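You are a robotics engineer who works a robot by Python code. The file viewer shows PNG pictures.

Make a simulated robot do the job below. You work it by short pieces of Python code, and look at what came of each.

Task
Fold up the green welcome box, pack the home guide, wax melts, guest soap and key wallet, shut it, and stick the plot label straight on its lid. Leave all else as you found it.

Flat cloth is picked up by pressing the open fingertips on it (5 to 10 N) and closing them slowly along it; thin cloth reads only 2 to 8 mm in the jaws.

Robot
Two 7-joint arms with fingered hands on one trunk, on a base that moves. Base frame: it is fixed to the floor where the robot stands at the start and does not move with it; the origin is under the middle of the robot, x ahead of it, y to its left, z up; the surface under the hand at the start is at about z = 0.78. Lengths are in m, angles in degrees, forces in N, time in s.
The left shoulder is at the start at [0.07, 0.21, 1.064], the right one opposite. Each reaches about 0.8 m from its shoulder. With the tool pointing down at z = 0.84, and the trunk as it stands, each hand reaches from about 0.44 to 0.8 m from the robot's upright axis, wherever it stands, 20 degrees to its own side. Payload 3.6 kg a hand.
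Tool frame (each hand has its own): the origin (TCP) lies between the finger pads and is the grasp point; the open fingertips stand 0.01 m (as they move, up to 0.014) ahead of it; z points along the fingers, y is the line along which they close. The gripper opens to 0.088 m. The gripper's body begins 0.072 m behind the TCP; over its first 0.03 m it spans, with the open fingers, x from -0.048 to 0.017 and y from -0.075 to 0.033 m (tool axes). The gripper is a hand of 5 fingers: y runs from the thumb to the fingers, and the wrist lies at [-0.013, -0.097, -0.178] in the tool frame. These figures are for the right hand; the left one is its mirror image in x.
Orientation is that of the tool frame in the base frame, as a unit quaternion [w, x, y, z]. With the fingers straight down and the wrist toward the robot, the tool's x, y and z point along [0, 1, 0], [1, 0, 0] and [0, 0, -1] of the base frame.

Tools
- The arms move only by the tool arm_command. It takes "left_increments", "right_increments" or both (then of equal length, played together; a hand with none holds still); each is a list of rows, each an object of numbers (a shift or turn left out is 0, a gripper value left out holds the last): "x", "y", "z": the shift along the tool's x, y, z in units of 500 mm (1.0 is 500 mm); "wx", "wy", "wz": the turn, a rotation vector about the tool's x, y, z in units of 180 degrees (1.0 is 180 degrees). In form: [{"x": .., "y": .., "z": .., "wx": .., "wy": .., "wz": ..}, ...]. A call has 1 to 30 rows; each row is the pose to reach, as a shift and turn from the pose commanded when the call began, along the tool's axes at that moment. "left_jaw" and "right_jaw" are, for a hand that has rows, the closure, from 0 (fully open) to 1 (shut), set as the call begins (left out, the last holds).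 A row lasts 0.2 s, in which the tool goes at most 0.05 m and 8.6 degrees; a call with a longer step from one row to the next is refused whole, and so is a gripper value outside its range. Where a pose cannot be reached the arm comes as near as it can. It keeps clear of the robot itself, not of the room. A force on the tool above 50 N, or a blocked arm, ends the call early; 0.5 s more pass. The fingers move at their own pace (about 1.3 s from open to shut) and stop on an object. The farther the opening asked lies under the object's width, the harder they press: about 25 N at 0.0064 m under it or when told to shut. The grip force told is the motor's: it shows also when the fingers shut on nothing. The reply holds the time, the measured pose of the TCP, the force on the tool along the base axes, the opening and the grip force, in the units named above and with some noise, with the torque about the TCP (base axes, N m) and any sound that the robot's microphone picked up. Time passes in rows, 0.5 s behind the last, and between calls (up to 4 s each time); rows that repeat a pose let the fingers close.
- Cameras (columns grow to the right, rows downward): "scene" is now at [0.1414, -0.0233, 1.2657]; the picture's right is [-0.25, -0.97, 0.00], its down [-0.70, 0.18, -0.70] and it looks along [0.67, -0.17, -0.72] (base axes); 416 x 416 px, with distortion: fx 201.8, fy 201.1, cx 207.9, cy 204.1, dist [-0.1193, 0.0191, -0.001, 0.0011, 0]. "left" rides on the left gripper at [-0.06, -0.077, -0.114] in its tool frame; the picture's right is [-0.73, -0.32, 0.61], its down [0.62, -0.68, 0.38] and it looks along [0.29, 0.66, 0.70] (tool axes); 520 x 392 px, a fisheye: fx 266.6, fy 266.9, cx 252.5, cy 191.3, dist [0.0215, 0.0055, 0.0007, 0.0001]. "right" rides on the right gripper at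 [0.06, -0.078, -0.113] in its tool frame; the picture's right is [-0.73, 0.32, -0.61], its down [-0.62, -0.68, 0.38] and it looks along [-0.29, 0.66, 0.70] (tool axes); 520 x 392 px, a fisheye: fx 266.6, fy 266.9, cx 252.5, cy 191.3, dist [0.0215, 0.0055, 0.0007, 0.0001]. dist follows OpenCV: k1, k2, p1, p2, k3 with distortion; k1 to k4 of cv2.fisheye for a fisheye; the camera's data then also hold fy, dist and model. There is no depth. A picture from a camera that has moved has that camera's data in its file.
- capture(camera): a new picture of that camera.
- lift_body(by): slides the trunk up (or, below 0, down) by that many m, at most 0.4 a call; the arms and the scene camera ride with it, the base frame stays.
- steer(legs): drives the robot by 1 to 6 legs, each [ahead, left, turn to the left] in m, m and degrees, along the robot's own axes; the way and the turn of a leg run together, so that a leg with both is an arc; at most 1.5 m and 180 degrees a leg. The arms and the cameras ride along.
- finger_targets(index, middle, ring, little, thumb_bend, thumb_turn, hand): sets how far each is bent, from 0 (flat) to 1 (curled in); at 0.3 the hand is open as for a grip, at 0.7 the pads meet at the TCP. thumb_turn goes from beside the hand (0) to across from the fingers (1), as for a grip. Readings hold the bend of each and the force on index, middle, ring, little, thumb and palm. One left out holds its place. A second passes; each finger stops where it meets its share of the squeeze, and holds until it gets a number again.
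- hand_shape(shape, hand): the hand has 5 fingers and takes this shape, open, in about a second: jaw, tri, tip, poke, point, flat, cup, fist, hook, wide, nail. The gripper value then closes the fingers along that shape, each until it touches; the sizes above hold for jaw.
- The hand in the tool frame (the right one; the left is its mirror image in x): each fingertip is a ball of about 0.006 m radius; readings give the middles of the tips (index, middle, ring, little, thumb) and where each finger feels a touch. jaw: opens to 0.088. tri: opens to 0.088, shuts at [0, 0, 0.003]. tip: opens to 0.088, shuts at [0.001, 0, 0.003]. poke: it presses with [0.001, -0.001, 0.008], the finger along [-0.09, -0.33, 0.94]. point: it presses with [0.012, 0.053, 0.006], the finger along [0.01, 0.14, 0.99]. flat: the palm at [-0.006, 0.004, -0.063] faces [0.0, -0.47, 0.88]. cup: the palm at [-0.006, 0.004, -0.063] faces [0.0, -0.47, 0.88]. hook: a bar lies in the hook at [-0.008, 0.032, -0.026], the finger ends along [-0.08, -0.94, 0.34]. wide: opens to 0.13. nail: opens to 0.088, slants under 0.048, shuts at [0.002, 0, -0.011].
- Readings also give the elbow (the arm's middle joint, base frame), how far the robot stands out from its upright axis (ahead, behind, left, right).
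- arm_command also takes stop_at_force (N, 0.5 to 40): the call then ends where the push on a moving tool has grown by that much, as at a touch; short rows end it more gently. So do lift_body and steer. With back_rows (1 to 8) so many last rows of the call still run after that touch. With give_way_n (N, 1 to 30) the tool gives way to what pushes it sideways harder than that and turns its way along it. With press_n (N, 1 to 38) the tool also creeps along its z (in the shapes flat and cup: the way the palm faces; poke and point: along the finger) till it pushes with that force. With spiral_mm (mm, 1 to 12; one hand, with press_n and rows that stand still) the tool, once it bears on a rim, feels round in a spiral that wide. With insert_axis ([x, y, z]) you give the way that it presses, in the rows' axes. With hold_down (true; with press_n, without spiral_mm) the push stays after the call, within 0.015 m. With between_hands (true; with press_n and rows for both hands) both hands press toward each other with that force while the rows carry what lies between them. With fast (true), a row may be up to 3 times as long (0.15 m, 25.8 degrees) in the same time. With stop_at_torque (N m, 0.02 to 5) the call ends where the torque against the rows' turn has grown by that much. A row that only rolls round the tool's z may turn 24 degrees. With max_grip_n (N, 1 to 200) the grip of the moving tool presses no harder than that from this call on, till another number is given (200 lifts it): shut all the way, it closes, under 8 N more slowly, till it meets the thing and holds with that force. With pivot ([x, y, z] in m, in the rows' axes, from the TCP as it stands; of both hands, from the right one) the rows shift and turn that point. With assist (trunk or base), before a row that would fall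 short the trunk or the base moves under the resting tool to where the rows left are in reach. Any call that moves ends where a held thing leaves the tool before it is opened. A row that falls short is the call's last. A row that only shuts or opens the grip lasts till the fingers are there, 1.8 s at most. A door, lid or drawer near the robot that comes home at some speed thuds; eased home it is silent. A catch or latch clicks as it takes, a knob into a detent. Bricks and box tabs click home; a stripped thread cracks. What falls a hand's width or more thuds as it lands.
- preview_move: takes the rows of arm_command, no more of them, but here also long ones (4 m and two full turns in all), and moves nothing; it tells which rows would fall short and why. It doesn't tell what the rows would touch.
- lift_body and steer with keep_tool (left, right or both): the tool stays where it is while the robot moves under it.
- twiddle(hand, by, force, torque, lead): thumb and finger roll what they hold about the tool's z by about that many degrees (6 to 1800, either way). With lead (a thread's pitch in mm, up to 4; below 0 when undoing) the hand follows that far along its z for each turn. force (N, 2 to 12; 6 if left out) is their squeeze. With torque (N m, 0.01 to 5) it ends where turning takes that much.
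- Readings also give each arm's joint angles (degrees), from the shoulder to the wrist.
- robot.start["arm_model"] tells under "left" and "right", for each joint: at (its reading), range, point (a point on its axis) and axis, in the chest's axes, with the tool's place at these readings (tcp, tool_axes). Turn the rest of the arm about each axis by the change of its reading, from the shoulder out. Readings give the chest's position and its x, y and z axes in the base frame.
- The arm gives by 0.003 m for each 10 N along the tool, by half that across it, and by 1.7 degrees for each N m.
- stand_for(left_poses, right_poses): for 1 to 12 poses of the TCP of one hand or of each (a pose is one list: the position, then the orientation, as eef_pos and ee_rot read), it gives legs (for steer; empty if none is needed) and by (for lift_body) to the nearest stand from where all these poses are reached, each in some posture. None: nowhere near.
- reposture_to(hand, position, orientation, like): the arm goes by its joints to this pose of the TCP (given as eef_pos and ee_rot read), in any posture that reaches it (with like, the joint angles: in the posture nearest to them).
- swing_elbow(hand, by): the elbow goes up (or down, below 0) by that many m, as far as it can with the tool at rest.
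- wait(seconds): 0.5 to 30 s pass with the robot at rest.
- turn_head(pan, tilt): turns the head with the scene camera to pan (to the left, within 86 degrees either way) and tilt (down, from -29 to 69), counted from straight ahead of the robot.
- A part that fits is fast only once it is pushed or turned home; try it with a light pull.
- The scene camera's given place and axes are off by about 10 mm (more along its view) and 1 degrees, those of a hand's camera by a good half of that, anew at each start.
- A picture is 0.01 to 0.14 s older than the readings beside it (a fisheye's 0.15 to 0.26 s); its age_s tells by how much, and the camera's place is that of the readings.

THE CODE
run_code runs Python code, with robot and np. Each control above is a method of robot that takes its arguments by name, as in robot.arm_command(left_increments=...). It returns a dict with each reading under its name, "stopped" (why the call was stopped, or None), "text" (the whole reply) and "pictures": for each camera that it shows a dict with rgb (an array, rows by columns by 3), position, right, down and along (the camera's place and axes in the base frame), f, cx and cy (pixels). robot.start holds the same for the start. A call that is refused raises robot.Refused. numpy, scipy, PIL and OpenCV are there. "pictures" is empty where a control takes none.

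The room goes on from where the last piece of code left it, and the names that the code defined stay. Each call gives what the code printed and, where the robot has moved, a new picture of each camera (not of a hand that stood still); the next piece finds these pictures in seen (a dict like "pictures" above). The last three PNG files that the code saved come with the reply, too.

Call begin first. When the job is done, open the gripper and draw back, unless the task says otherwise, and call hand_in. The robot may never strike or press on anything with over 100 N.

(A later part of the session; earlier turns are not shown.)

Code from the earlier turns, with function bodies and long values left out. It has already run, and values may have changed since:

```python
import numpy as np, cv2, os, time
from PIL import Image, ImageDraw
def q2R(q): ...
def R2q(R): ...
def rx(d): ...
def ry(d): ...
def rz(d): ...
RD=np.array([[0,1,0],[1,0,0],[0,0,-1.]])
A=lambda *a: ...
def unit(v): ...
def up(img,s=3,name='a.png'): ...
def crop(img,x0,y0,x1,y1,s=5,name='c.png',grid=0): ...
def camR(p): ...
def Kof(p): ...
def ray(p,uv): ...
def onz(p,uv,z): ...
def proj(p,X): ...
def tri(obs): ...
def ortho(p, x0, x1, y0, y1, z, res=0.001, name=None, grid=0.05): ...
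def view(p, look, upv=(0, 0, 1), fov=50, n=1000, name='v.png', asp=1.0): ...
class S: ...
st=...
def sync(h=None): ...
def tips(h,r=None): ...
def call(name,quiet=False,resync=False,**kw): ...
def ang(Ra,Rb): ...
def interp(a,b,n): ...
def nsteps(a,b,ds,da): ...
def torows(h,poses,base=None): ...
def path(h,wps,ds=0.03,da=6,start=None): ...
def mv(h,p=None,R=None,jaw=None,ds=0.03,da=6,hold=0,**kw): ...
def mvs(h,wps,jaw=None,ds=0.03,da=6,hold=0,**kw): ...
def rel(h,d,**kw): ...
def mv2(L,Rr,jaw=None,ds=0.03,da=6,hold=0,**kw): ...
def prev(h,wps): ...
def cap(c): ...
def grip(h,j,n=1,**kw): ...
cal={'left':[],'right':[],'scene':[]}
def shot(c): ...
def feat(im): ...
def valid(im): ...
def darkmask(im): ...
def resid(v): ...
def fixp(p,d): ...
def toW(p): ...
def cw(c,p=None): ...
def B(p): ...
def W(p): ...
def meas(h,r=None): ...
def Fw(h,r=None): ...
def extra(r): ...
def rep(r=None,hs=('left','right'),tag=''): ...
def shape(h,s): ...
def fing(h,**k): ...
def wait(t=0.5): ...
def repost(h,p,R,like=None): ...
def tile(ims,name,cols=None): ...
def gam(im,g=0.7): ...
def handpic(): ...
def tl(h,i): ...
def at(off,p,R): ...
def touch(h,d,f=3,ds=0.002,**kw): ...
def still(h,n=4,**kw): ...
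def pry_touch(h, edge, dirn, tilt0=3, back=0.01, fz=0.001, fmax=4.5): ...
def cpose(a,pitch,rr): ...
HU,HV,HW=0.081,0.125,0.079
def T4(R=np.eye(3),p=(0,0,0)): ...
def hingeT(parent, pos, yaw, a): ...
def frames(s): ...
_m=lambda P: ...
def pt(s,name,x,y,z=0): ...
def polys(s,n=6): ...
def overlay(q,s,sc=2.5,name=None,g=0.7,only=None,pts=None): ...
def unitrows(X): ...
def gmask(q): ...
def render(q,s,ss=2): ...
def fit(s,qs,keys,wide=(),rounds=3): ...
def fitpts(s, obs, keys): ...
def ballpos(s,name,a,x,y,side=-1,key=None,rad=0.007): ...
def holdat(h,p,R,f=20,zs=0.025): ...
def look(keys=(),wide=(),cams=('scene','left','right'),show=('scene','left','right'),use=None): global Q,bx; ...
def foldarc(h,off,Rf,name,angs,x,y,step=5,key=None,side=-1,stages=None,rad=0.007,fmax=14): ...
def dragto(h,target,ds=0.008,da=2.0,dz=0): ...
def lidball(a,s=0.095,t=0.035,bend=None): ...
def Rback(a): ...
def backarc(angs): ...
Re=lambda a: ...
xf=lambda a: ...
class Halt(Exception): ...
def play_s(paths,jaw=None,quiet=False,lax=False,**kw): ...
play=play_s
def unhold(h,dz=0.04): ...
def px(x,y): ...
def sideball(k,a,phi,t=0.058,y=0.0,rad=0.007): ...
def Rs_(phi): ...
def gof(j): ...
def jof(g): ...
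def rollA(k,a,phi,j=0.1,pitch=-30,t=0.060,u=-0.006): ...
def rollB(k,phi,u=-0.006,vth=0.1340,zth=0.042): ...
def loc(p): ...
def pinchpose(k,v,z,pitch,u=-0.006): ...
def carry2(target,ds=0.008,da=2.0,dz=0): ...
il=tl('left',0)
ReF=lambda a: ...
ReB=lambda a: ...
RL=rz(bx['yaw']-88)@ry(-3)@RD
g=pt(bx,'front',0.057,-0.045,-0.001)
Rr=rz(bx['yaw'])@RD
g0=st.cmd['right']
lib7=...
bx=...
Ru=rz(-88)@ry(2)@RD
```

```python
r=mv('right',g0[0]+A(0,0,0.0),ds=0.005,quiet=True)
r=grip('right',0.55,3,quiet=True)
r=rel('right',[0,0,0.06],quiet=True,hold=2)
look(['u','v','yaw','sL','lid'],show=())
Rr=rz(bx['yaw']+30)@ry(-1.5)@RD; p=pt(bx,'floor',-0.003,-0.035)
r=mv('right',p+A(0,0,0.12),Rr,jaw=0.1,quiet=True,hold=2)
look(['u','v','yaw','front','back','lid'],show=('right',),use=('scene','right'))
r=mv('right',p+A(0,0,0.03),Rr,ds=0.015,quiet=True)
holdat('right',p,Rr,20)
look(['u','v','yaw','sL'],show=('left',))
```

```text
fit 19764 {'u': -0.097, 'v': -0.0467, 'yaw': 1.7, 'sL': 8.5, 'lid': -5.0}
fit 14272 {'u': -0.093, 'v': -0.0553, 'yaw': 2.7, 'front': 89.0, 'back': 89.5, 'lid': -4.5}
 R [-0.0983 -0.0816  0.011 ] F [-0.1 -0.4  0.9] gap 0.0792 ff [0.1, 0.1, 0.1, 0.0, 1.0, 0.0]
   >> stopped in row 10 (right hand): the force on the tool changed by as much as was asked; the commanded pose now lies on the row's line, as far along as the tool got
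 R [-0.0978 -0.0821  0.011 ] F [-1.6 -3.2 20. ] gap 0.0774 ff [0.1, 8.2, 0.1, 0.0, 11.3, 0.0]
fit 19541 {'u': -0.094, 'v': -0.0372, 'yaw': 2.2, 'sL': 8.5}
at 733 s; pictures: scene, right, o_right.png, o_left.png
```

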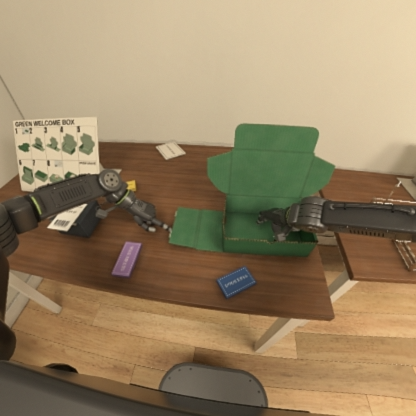

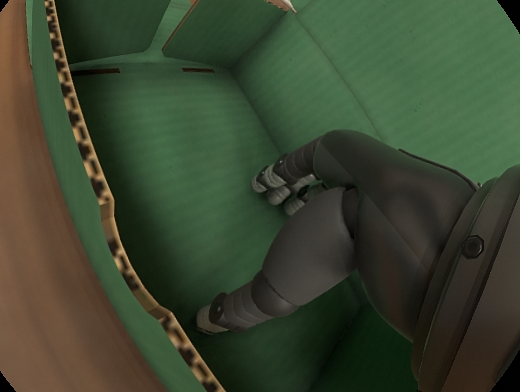

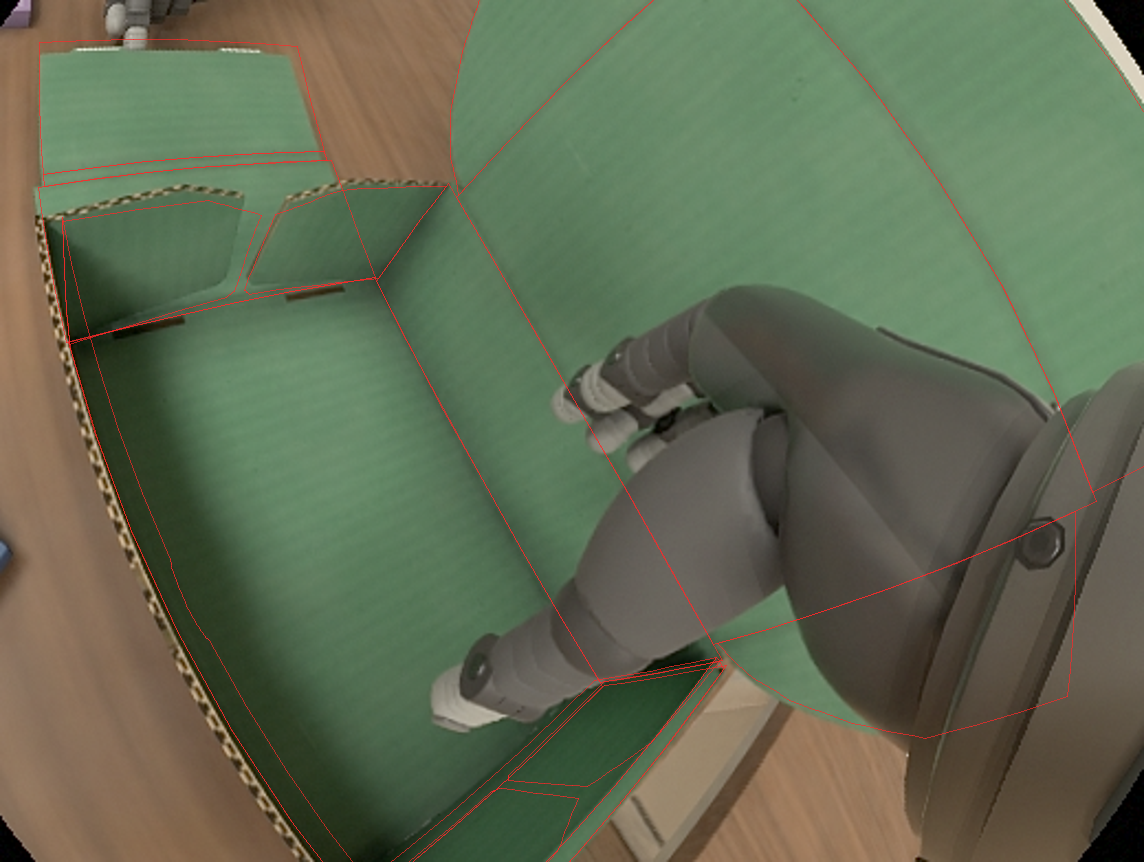

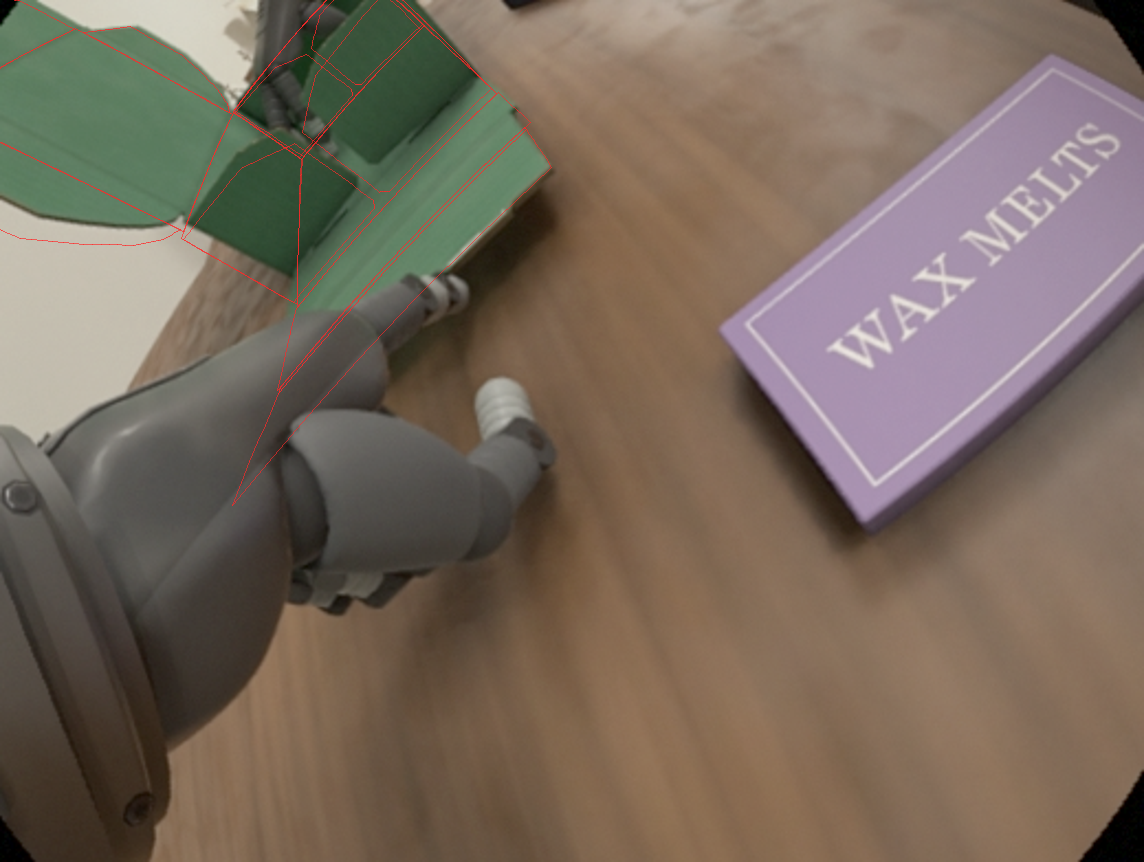

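```python
bx.update(u=-0.093,v=-0.056,yaw=2.7,front=85,sL=5,iL=3)
look(['u','v','yaw','sL','iL'],show=(),use=('scene',))
bx=fit(bx,[Q['left'],Q['scene']],['u','v','yaw','sL','iL'],rounds=2)
print(pt(bx,'iL',0.0775,0.035),tips('left')[0])
overlay(Q['left'],bx,2.2,name='a.png');
```

```text
fit 1629 {'u': -0.091, 'v': -0.0665, 'yaw': 2.4, 'sL': 3.2, 'iL': 5.2}
fit 2008 {'u': -0.0915, 'v': -0.0635, 'yaw': 2.4, 'sL': 3.2, 'iL': 9.2}
[-0.1384  0.2208  0.0231] [-0.1304  0.2194  0.0129]
at 733 s; pictures: a.png
```

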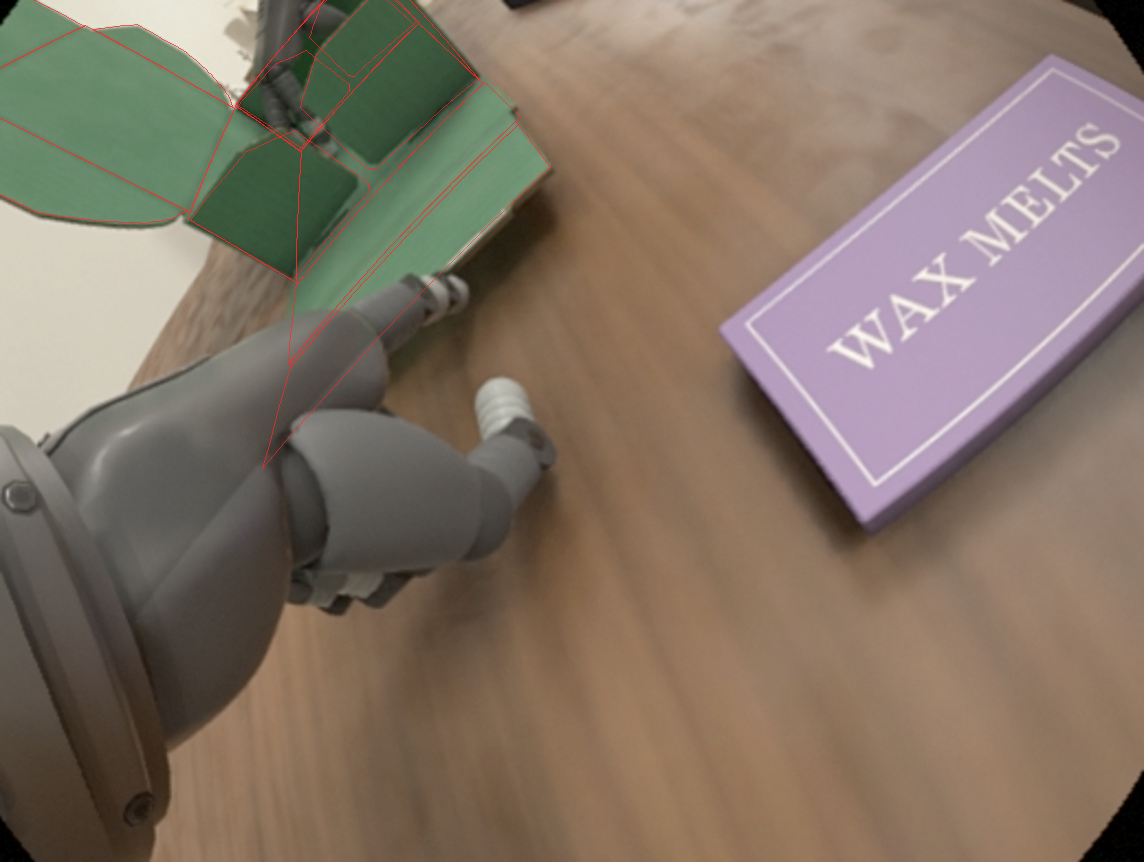

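```python
bx.update(sL=4,iL=8)
Ru=rz(bx['yaw']-90)@ry(2)@RD
r=mv('left',*at(il,pt(bx,'floor',-0.025,0.262)*[1,1,0]+[0,0,0.013],Ru),ds=0.004,hold=1)
def RsL(a): return rz(bx['yaw']-90)@ry(2-22*np.clip((a-5)/30,0,1))@RD
a0=6
for a in (20,40,65,88):
    ps=path('left',[at(il,sideball('L',t,22*min(1,t/20),y=0.02*max(0,1-t/40)),RsL(t)) for t in np.linspace(a0,a,8)[1:]],ds=0.012); a0=a
    r=play({'left':ps+[ps[-1]]*2},quiet=True)
    print(a,(rz(-bx['yaw'])@Fw('left')).round(1),r['left_finger forces'],Fw('right').round(1),extra(r))
bx.update(sL=88,iL=22)
look(['sL','iL'],show=('scene','right'))
```

```text
L [-0.1208  0.2802 -0.0052] F [0.5 0.6 0.4] gap 0.0387 ff [0.7, 0.0, 0.1, 0.1, 0.1, 0.1]
20 [ 0.1  0.2 -1.4] [0.9, 0.1, 0.0, 0.0, 0.1, 0.0] [ 0.4 -1.9 20.5] 
40 [-0.   1.3 -1.3] [1.0, 0.1, 0.1, 0.0, 0.0, 0.0] [ 0.6 -1.9 18.2] 
65 [0.4 0.5 0. ] [0.8, 0.0, 0.0, 0.0, 0.1, 0.0] [ 0.7 -2.2 21.3] 
88 [-0.8  1.8 -0.5] [0.9, 0.0, 0.1, 0.0, 0.1, 0.1] [ 0.3 -1.5 20.2] 
fit 26685 {'sL': 92.5, 'iL': 10.0}
at 746 s; pictures: scene, left, o_scene.png, o_right.png
```

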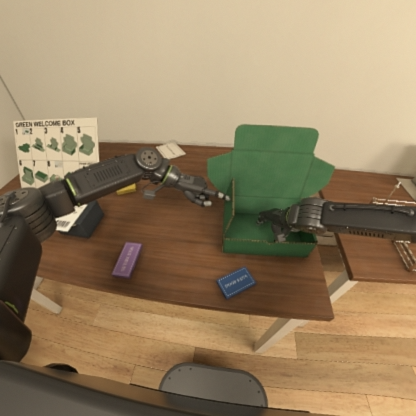

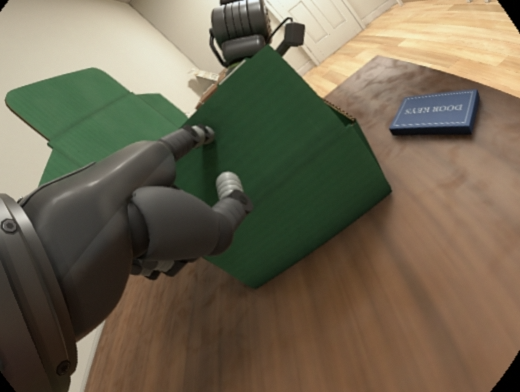

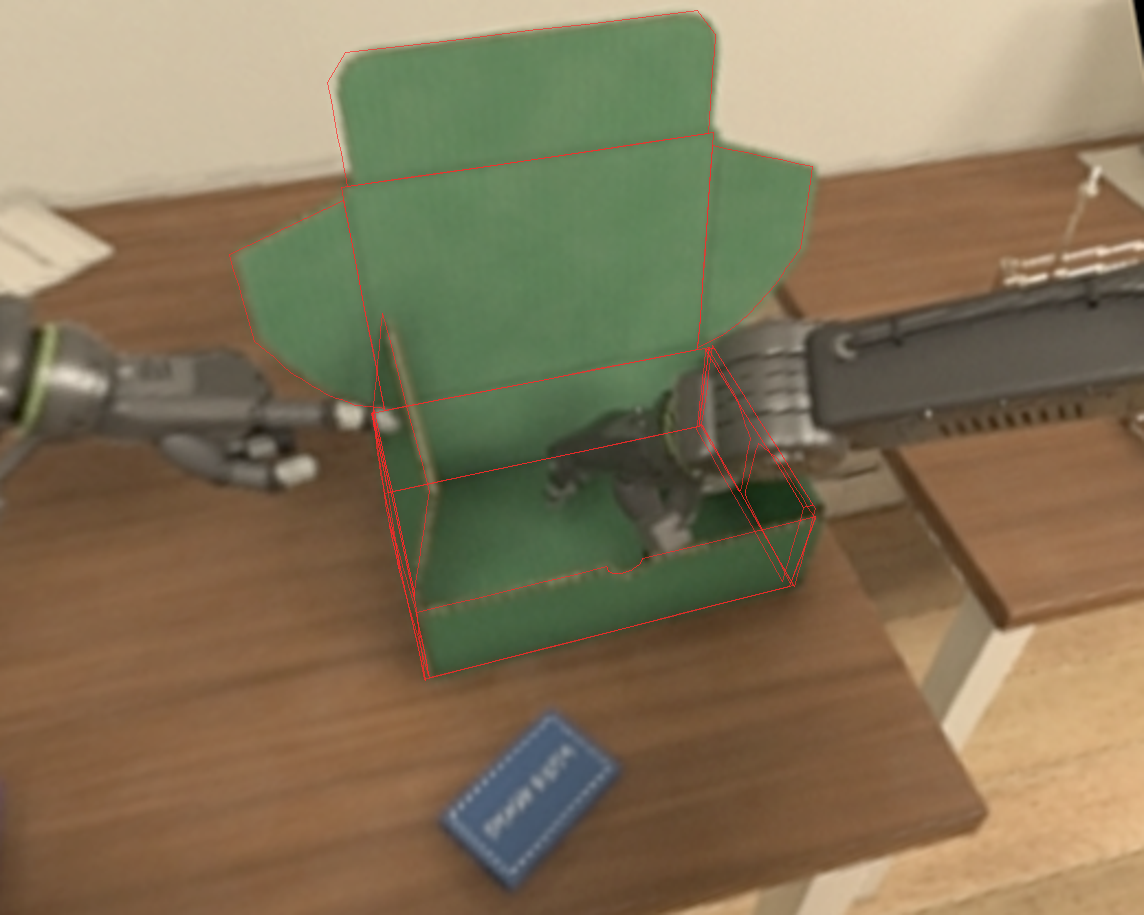

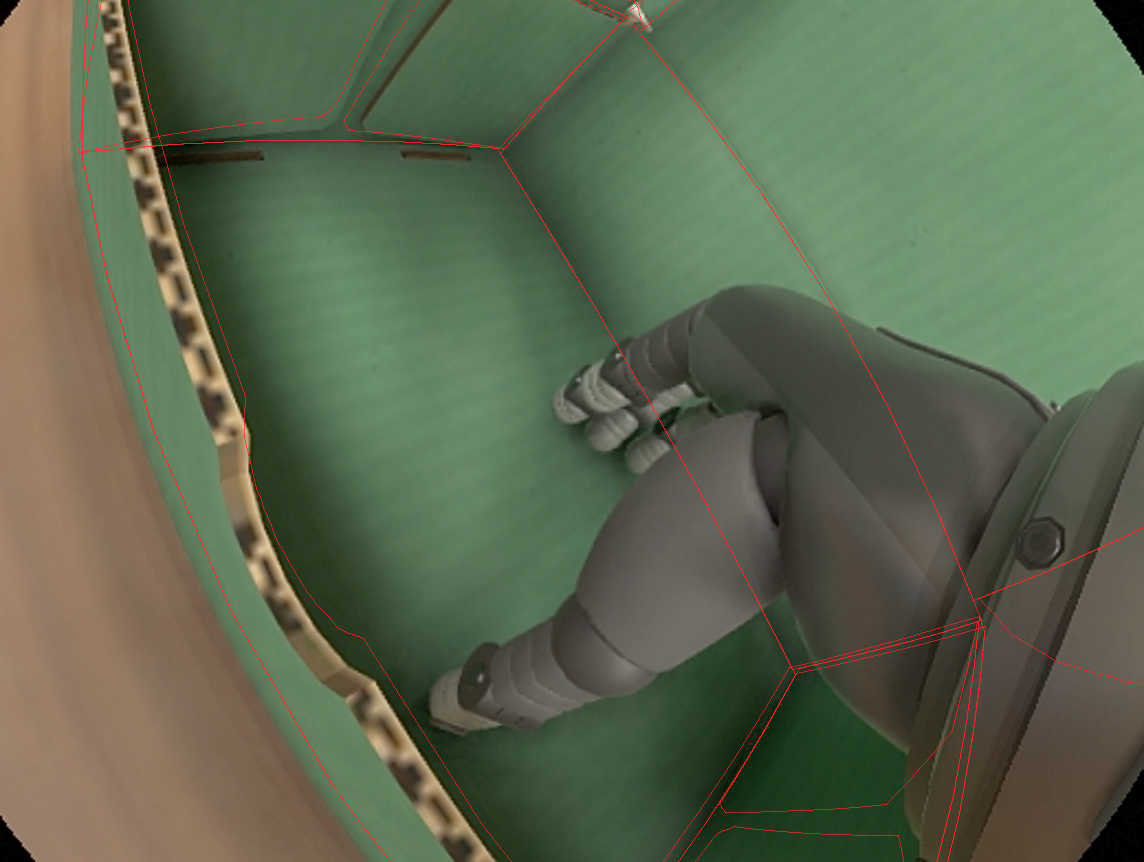

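```python
q=Q['right']; bx.update(sL=88,iL=20)
b2=fitpts(bx,[(q,'floor',0.0265,0.119,px(402,154)),(q,'floor',0.061,0.119,px(470,157)),(q,'floor',-0.0255,0.119,px(264,156)),(q,'front',HW,-0.011,px(235,440)),(q,'front',HW,0.011,px(362,690))],['u','v','yaw','front'])
bx.update(v=-0.066,front=83.5)
def Rs_(phi): return rz(bx['yaw']-90)@ry(-20+35*np.clip((phi-22)/65,0,1))@RD
a0=22
for ph in (45,65,88):
    ps=path('left',[at(il,sideball('L',90,t,t=0.056),Rs_(t)) for t in np.linspace(a0,ph,6)[1:]],ds=0.015); a0=ph
    r=play({'left':ps+[ps[-1]]*2},quiet=True)
    print(ph,(rz(-bx['yaw'])@Fw('left')).round(1),r['left_finger forces'],Fw('right').round(1),extra(r))
bx.update(sL=90,iL=86)
look(show=('left',)); os.rename('o_left.png','a.png')
ps=[at(il,sideball('L',a,ph),Rs_(ph)) for a,ph in [(88,70),(82,55),(72,45),(58,38),(48,30)]]
r=mvs('left',ps,ds=0.015)
r=mv('left',*at(il,pt(bx,'floor',0.01,0.22,0.18),rz(bx['yaw']-90)@ry(-25)@RD),hold=3)
shape('left','jaw'); grip('left',0.1,6,max_grip_n=12)
bx.update(sL=66,iL=44)
look(['sL','iL','u','v','yaw'],show=('left',),use=('left','scene'))
```

```text
{'u': -0.0901, 'v': -0.0656, 'yaw': 3.1795, 'front': 82.4899} res [-1.   0.7 -0.4  0.2  0.9  1.  -0.5  0.8  0.2 -1. ]
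45 [-0.5  0.8  2.1] [2.1, 0.0, 0.1, 0.0, 0.0, 0.0] [ 0.2 -1.  20.6] 
65 [1.  0.3 1.5] [2.3, 0.0, 0.1, 0.1, 0.1, 0.0] [ 0.1 -0.5 20.9] 
88 [-0.8 -0.7  1.8] [2.1, 0.0, 0.0, 0.0, 0.0, 0.1] [ 1.2 -0.4 20.4] 
 L [-0.0909  0.2052  0.077 ] F [-0.6 -0.3  1.1] gap 0.0402 ff [0.0, 0.0, 0.1, 0.0, 0.0, 0.0]
 L [-0.0813  0.2181  0.1257] F [0.5 1.  0.1] gap 0.0402 ff [0.0, 0.0, 0.1, 0.0, 0.0, 0.0]
 L [-0.0813  0.2181  0.1256] F [ 0.9 -0.5  0.4] gap 0.0791 ff [0.1, 0.0, 0.1, 0.0, 0.1, 0.0]
fit 3940 {'sL': 67.0, 'iL': 50.0, 'u': -0.0905, 'v': -0.0685, 'yaw': 2.9}
at 759 s; pictures: scene, left, a.png, o_left.png
```

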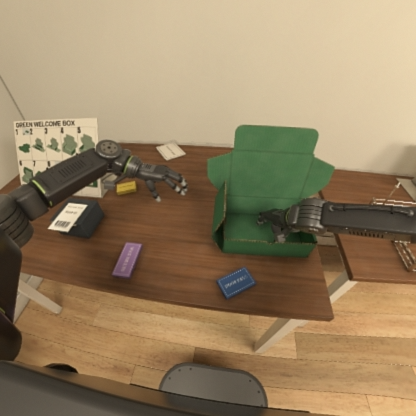

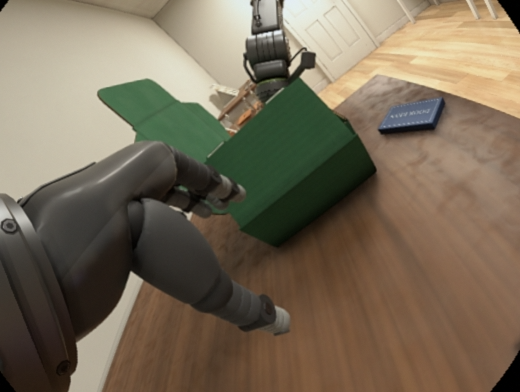

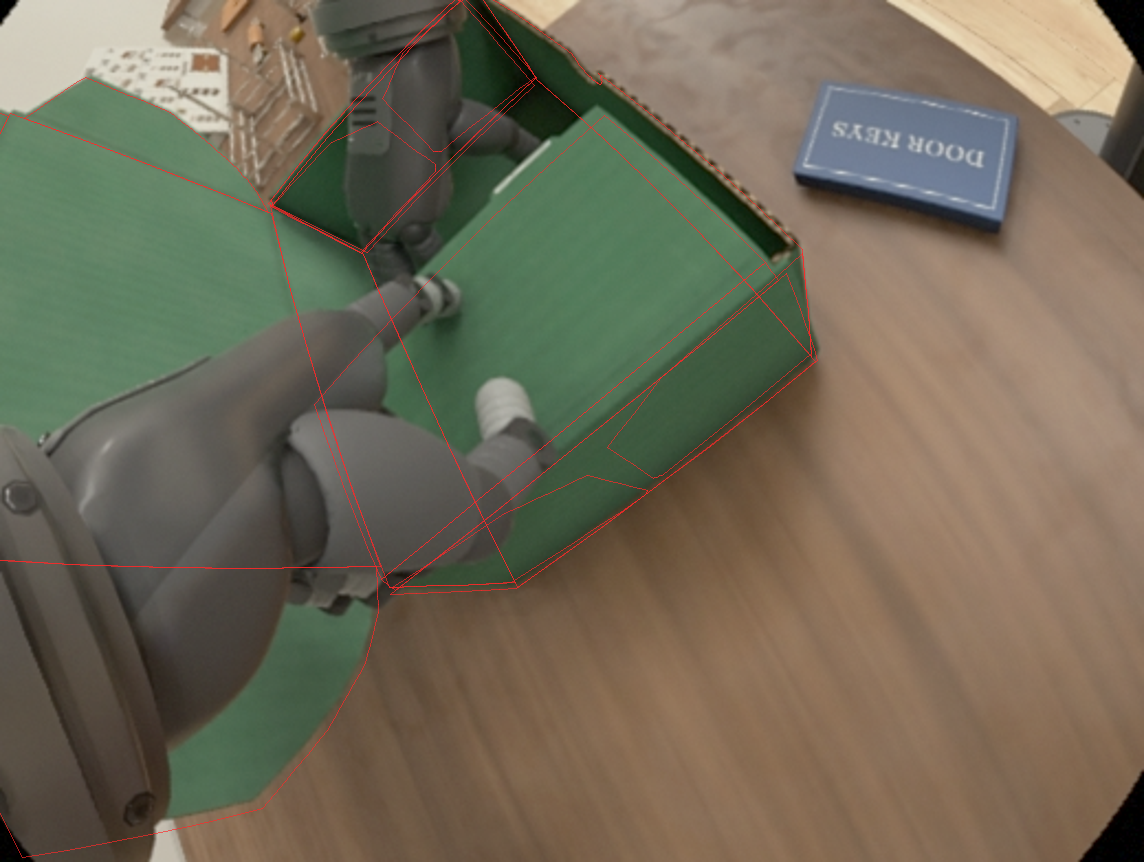

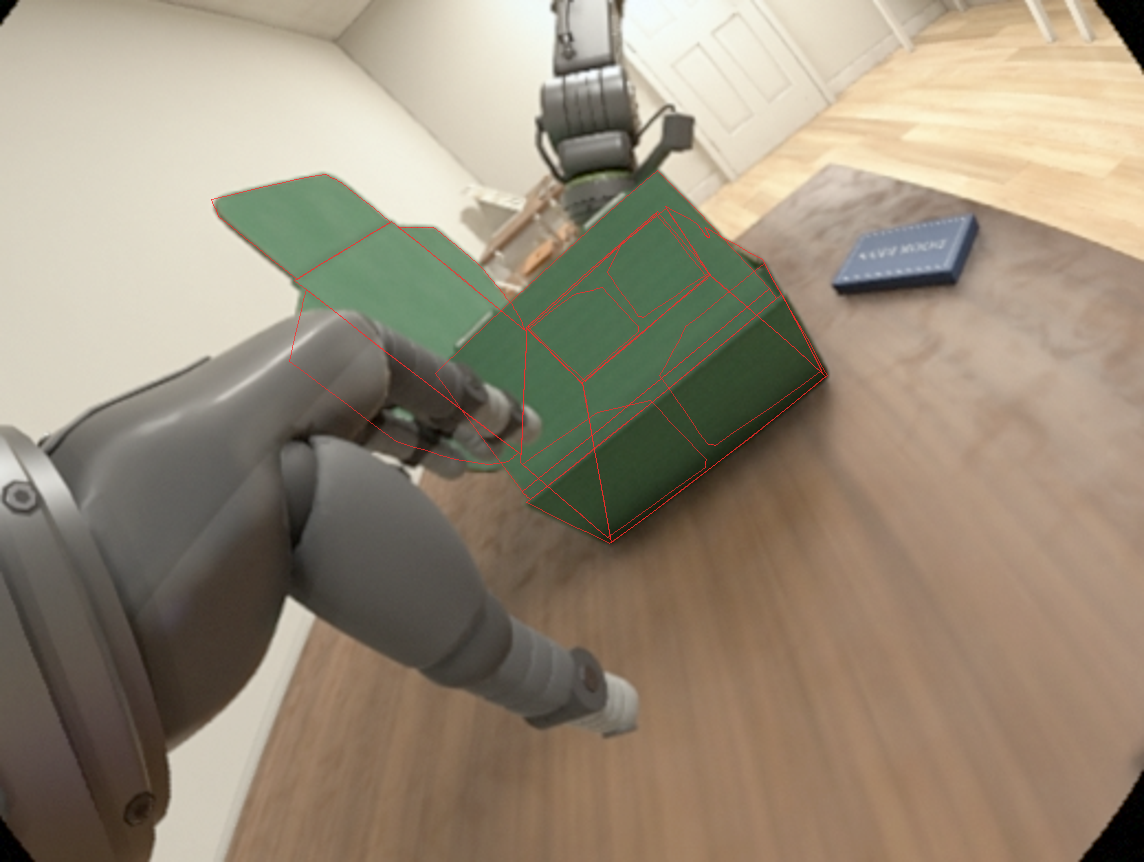

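```python
bx.update(u=-0.0903,v=-0.066,yaw=3.0,front=82.5)
Rf=rz(bx['yaw']-40)@ry(-12)@RD; mid=tl('left',1); print(mid)
b0=ballpos(bx,'front',62,0.055,-0.095); b1=ballpos(bx,'front',91,0.055,-0.095,rad=0.008)
print(prev('left',[at(mid,b0+A(0,0,0.06),Rf),at(mid,b0,Rf),at(mid,b1,Rf)]))
r=mvs('left',[at(mid,pt(bx,'floor',-0.10,0.20,0.15),rz(bx['yaw']-60)@ry(-15)@RD),at(mid,b0+A(-0.01,0.0,0.05),Rf),at(mid,b0,Rf)],ds=0.02,quiet=True)
r=mv('left',*at(mid,ballpos(bx,'front',78,0.055,-0.095,rad=0.008),Rf),ds=0.01,quiet=True)
for a in (83,86,89,92):
    r=mv('left',*at(mid,ballpos(bx,'front',a,0.055,-0.095,rad=0.008),Rf),ds=0.002,hold=2,quiet=True)
    print(a,r['left_finger forces'],Fw('left').round(1))
    if max(r['left_finger forces'])>2.5: break
r=mvs('left',[at(mid,b0,Rf),at(mid,b0+A(-0.01,0.0,0.05),Rf),at(mid,pt(bx,'floor',-0.10,0.20,0.15),rz(bx['yaw']-60)@ry(-15)@RD),rollA('L',50,35)],ds=0.02,hold=2)
bx['front']=89
look(show=('right',))
```

```text
[0.009  0.0454 0.0029]
every row is in reach
83 [0.0, 0.0, 0.1, 5.9, 0.0, 0.0] [-5.2  1.1 -2. ]
 L [-0.1072  0.1646  0.1052] F [0.1 0.1 0.3] gap 0.079 ff [0.1, 0.0, 0.0, 0.0, 0.1, 0.1]
at 770 s; pictures: scene, right, left, o_right.png
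```

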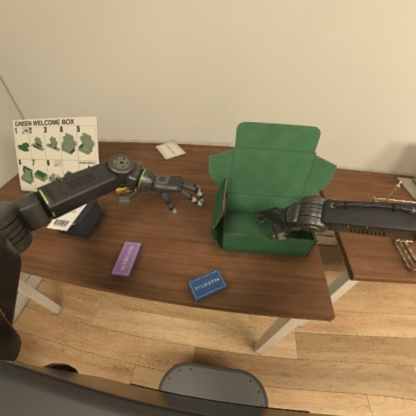

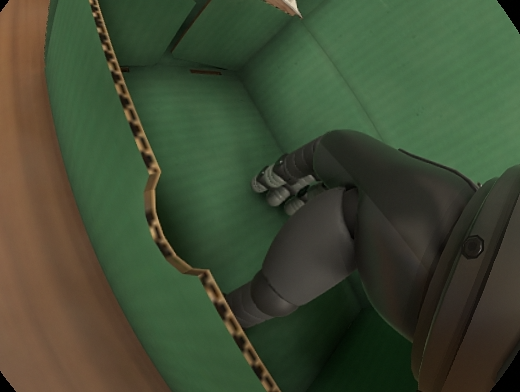

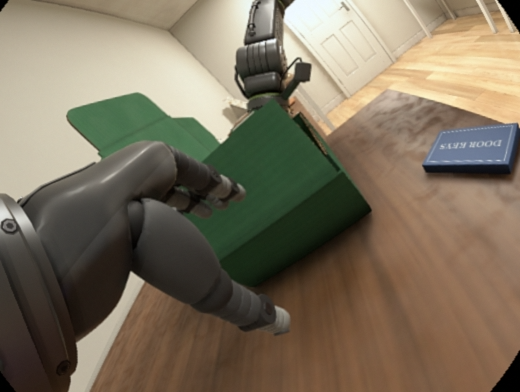

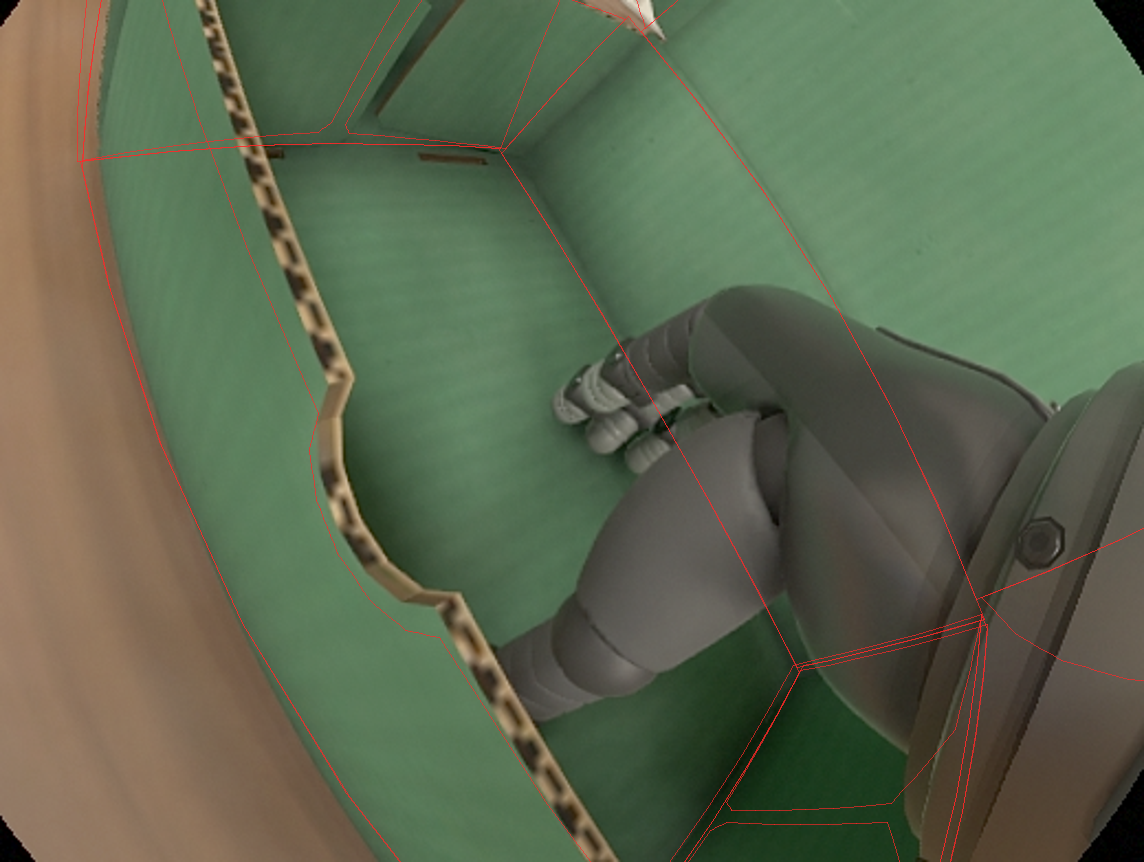

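```python
for b in (b0,b1):
    p,R=at(mid,b,Rf); print(p+np.array(st.r['left_fingertips'])@R.T)
look(show=())
ims=[]
for q_ in (Q['scene'],Q['left'],cw('scene',cal['scene'][0])):
    ortho(q_,-0.36,-0.14,-0.10,0.20,0.012,0.0005,'t.png',grid=0.025); ims.append(np.array(Image.open('t.png')))
os.remove('t.png'); tile(ims,'a.png')
```

```text
[[-0.219   0.0136  0.0451]
 [-0.2081  0.023   0.0463]
 [-0.1993  0.0346  0.0482]
 [-0.1939  0.0473  0.0635]
 [-0.2847  0.0695  0.028 ]]
[[-0.194   0.0149  0.055 ]
 [-0.1832  0.0243  0.0561]
 [-0.1744  0.0359  0.0581]
 [-0.1689  0.0486  0.0733]
 [-0.2598  0.0708  0.0379]]
at 770 s; pictures: a.png
```

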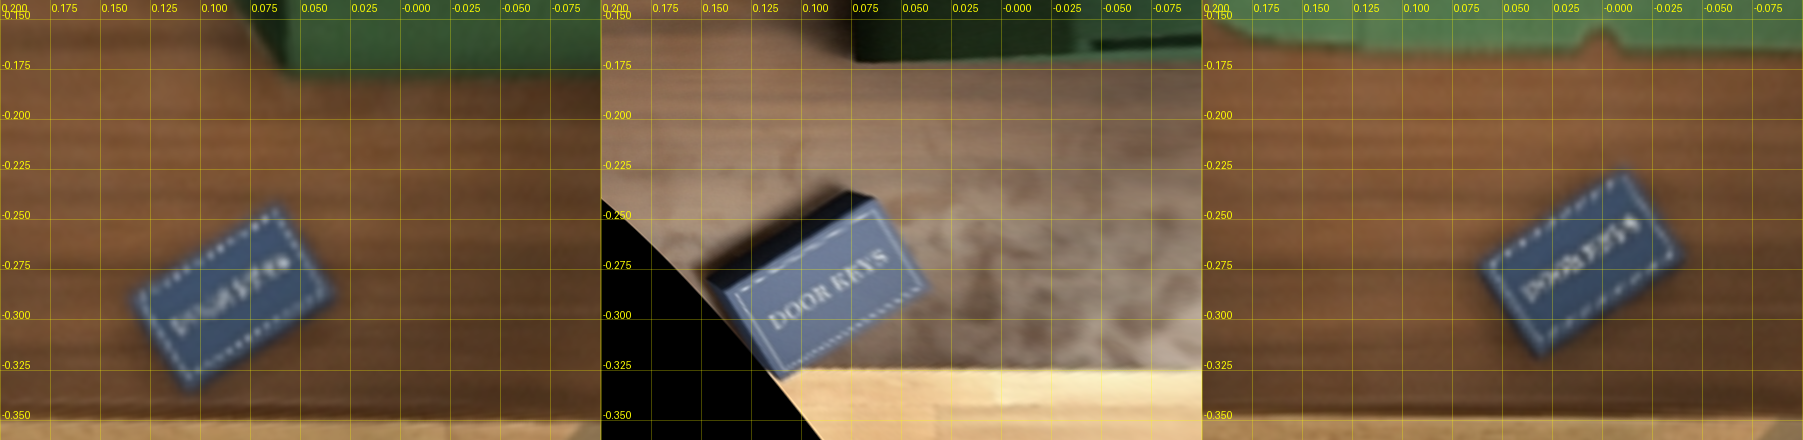

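```python
q=Q['right']
bx=fitpts(bx,[(q,'floor',0.0265,0.119,px(419,157)),(q,'floor',0.061,0.119,px(487,161)),(q,'floor',-0.0255,0.119,px(284,155)),(q,'front',HW,-0.011,px(341,380)),(q,'front',HW,0.011,px(451,600))],['u','v','yaw','front'])
r=mvs('left',[rollA('L',55,38)],ds=0.02,quiet=True)
r=mvs('left',[rollA('L',a,ph) for a,ph in [(67,46),(76,50),(84,55),(89,62),(90,72),(90,82),(90,90)]],ds=0.008,hold=2)
print(loc(tips('left')))
for ph in (100,110,120,130):
    P,j,pitch=rollB('L',ph,vth=0.135)
    r=mv('left',*P,jaw=j,ds=0.008,hold=2,quiet=True)
    print(ph,round(j,2),(rz(-bx['yaw'])@Fw('left')).round(1),r['left_finger forces'],loc(tips('left'))[[1,4]].ravel(),extra(r))
bx.update(sL=90,iL=130)
look(show=('left','right'))
```

```text
{'u': -0.0868, 'v': -0.0663, 'yaw': 1.1929, 'front': 88.7815} res [-0.8  0.2 -0.7  0.1  1.   0.6  0.2  0.3 -0.3 -0.3]
 L [-0.0952  0.033   0.0723] F [1.8 0.7 1.6] gap 0.0782 ff [0.6, 1.2, 0.1, 0.0, 0.1, 0.1]
[[-0.0112  0.0578  0.093 ]
 [ 0.0025  0.0577  0.0925]
 [ 0.0173  0.0592  0.0941]
 [ 0.0308  0.067   0.1075]
 [-0.0064  0.1379  0.0477]]
100 0.18 [0.2 1.6 1.9] [1.2, 0.4, 0.3, 0.1, 1.6, 0.1] [ 0.0029  0.0611  0.08   -0.006   0.1312  0.044 ] 
110 0.25 [-0.3  1.7  0.9] [1.1, 0.4, 0.3, 0.0, 3.0, 0.1] [ 0.0032  0.0617  0.0703 -0.0058  0.1316  0.0438] 
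120 0.33 [-1.6  0.6  2.4] [0.7, 0.4, 0.2, 0.0, 1.7, 0.0] [ 0.0032  0.0683  0.0608 -0.0049  0.1309  0.0428] 
130 0.42 [ 0.7 -0.4  2.2] [1.2, 0.8, 0.1, 0.0, 1.0, 0.0] [ 0.0039  0.074   0.0514 -0.0049  0.133   0.0411]
at 782 s; pictures: scene, left, o_left.png, o_right.png
```

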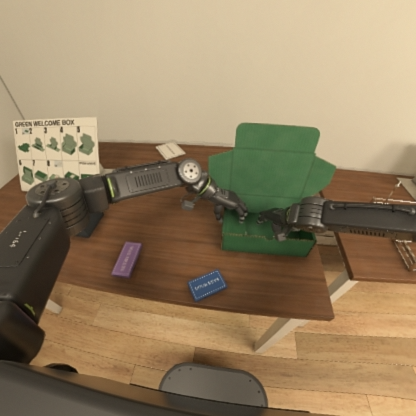

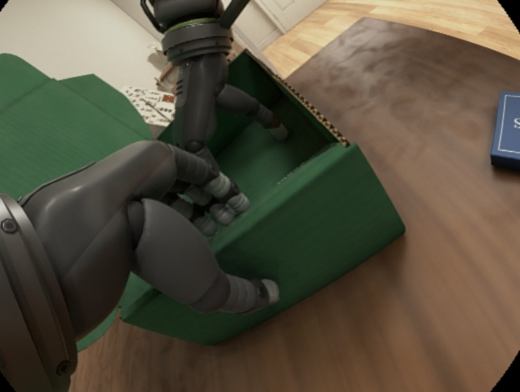

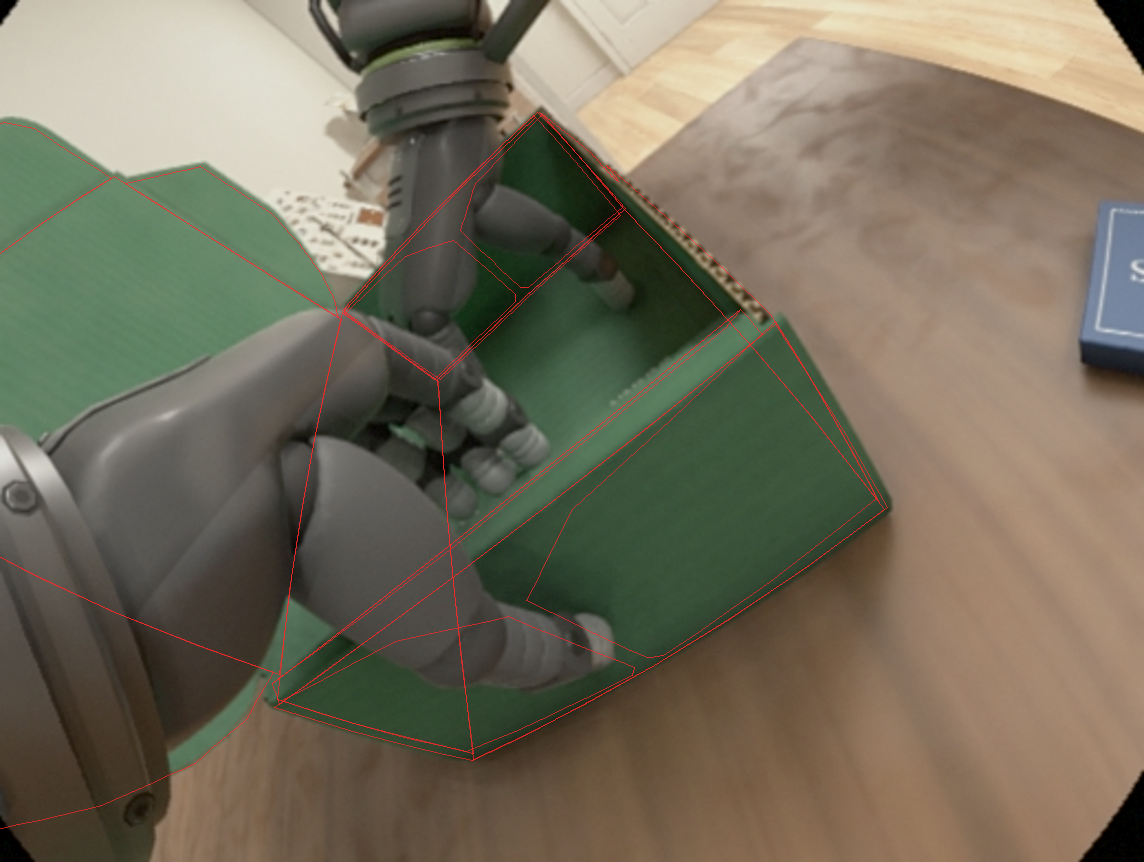

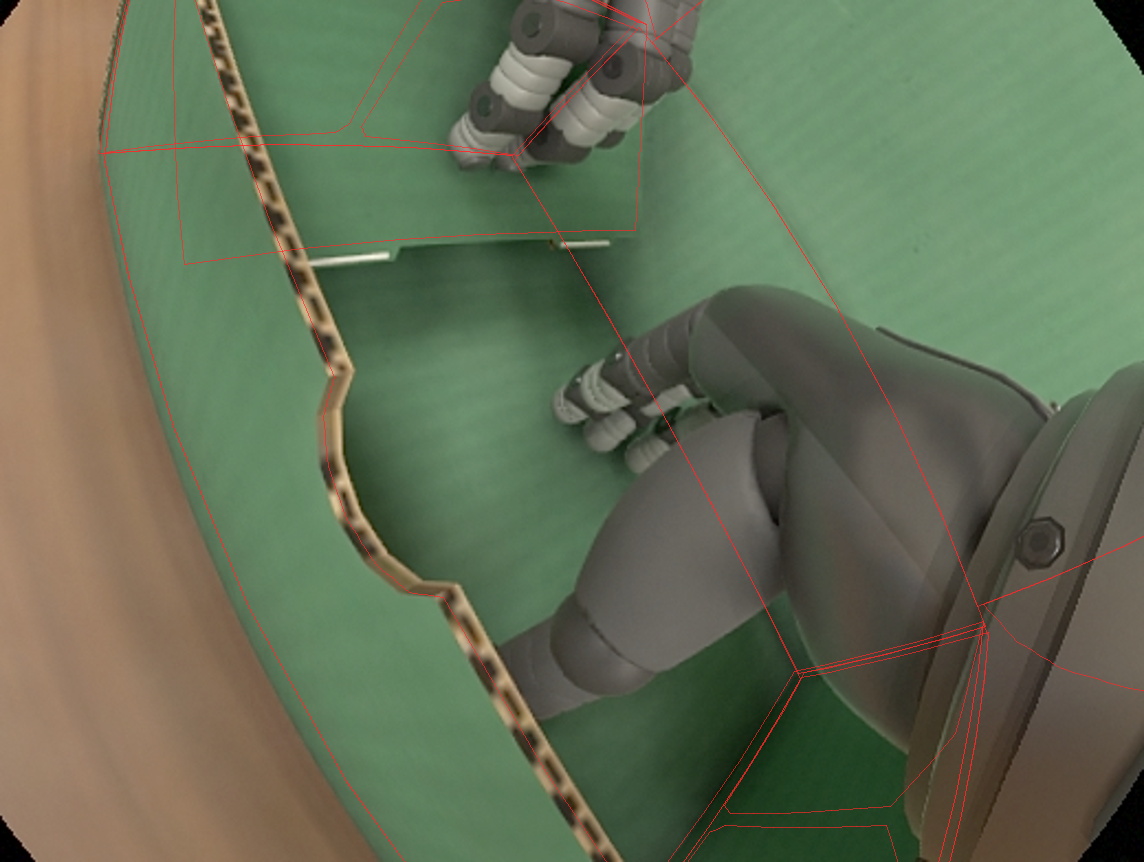

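```python
for ph in (140,149,157,164,171):
    P,j,pitch=rollB('L',ph,vth=0.1335)
    r=mv('left',*P,jaw=j,ds=0.008,hold=2,quiet=True,max_grip_n=20)
    print(ph,round(j,2),(rz(-bx['yaw'])@Fw('left')).round(1),r['left_finger forces'],r['left_finger_gap'],loc(tips('left'))[[1,4]].ravel(),extra(r))
r=mv('left',*pinchpose('L',0.119,0.043,1),jaw=1.0,hold=5,max_grip_n=24,quiet=True)
print((rz(-bx['yaw'])@Fw('left')).round(1),r['left_finger forces'],r['left_finger_gap'],extra(r))
r=grip('left',0.74,3,max_grip_n=8,quiet=True)
for z in (0.038,0.033,0.028):
    r=mv('left',*pinchpose('L',0.116,z,4),ds=0.003,hold=1,quiet=True)
    print(z,(rz(-bx['yaw'])@Fw('left')).round(1),r['left_finger forces'],r['left_finger_gap'],loc(tips('left'))[[1,4]].ravel(),extra(r))
for f,v in ((14,0.1185),(20,0.1205),(26,0.122),(200,0.123)):
    r=mv('left',*pinchpose('L',v,0.028,4),jaw=1.0,hold=5,max_grip_n=f,quiet=True)
    print(f,(rz(-bx['yaw'])@Fw('left')).round(1),r['left_finger forces'],r['left_finger_gap'],r['left_grip_force'],loc(tips('left'))[[1,4]].ravel(),extra(r))
    if 'click' in r['text']: break
q=cw('right'); crop(gam(q['rgb'],0.6),90,10,290,110,6,'a.png')
```

```text
140 0.53 [-0.6  1.6  1.2] [1.9, 0.9, 0.1, 0.0, 4.2, 0.0] 0.0383 [ 0.004   0.0807  0.0474 -0.006   0.1299  0.0421] 
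149 0.61 [0.7 0.3 1.8] [1.4, 0.4, 0.1, 0.1, 1.9, 0.0] 0.0332 [ 0.0045  0.0859  0.0427 -0.0051  0.1301  0.0417] 
157 0.69 [-0.1  1.3  0.9] [1.5, 0.2, 0.0, 0.1, 2.6, 0.0] 0.0258 [ 0.0033  0.0946  0.0419 -0.0048  0.1319  0.043 ] 
164 0.75 [1.4 0.2 1.6] [1.7, 1.0, 0.0, 0.0, 3.2, 0.1] 0.0216 [ 0.0032  0.0975  0.0392 -0.0058  0.1306  0.0413] 
171 0.82 [ 0.7 -1.6  0.9] [8.0, 4.7, 1.7, 0.0, 12.9, 0.0] 0.0195 [ 0.0017  0.1004  0.04   -0.0074  0.1296  0.042 ] 
[-0.1 -1.1  4.2] [11.2, 7.5, 1.4, 0.3, 19.6, 0.0] 0.0174 
0.038 [-0.4 -0.8  0.9] [0.6, 0.6, 1.6, 0.0, 1.7, 0.1] 0.0229 [ 0.0024  0.0978  0.0329 -0.0076  0.1318  0.0359] 
0.033 [-0.9 -1.4  3.2] [3.2, 2.4, 0.4, 0.1, 4.5, 0.0] 0.0238 [ 0.0029  0.098   0.0282 -0.0056  0.1319  0.0318] 
0.028 [-0.3 -3.1  4.5] [2.1, 2.5, 0.3, 0.3, 0.7, 0.1] 0.0246 [ 0.0035  0.0959  0.0243 -0.0067  0.1322  0.0279] 
14 [ 0.8 -4.9  5.6] [7.6, 6.1, 1.3, 1.4, 11.0, 0.0] 0.0224 14.4 [ 0.0027  0.0972  0.0235 -0.0055  0.1305  0.0268] 
20 [ 0.7 -3.9  2.1] [9.1, 6.1, 1.9, 0.8, 14.4, 0.0] 0.0201 20.5 [ 0.002   0.1019  0.0249 -0.0069  0.1307  0.028 ] 
26 [-1.5  2.2  0. ] [9.4, 4.9, 1.0, 1.5, 18.9, 0.1] 0.012 25.1 [ 0.0021  0.1122  0.0244 -0.007   0.1293  0.027 ] 
200 [-1.3  0.7  1.6] [9.5, 5.0, 1.1, 1.6, 18.5, 0.0] 0.0116 24.8 [ 0.0021  0.1124  0.0245 -0.007   0.1295  0.0271]
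at 801 s; pictures: scene, left, a.png
```

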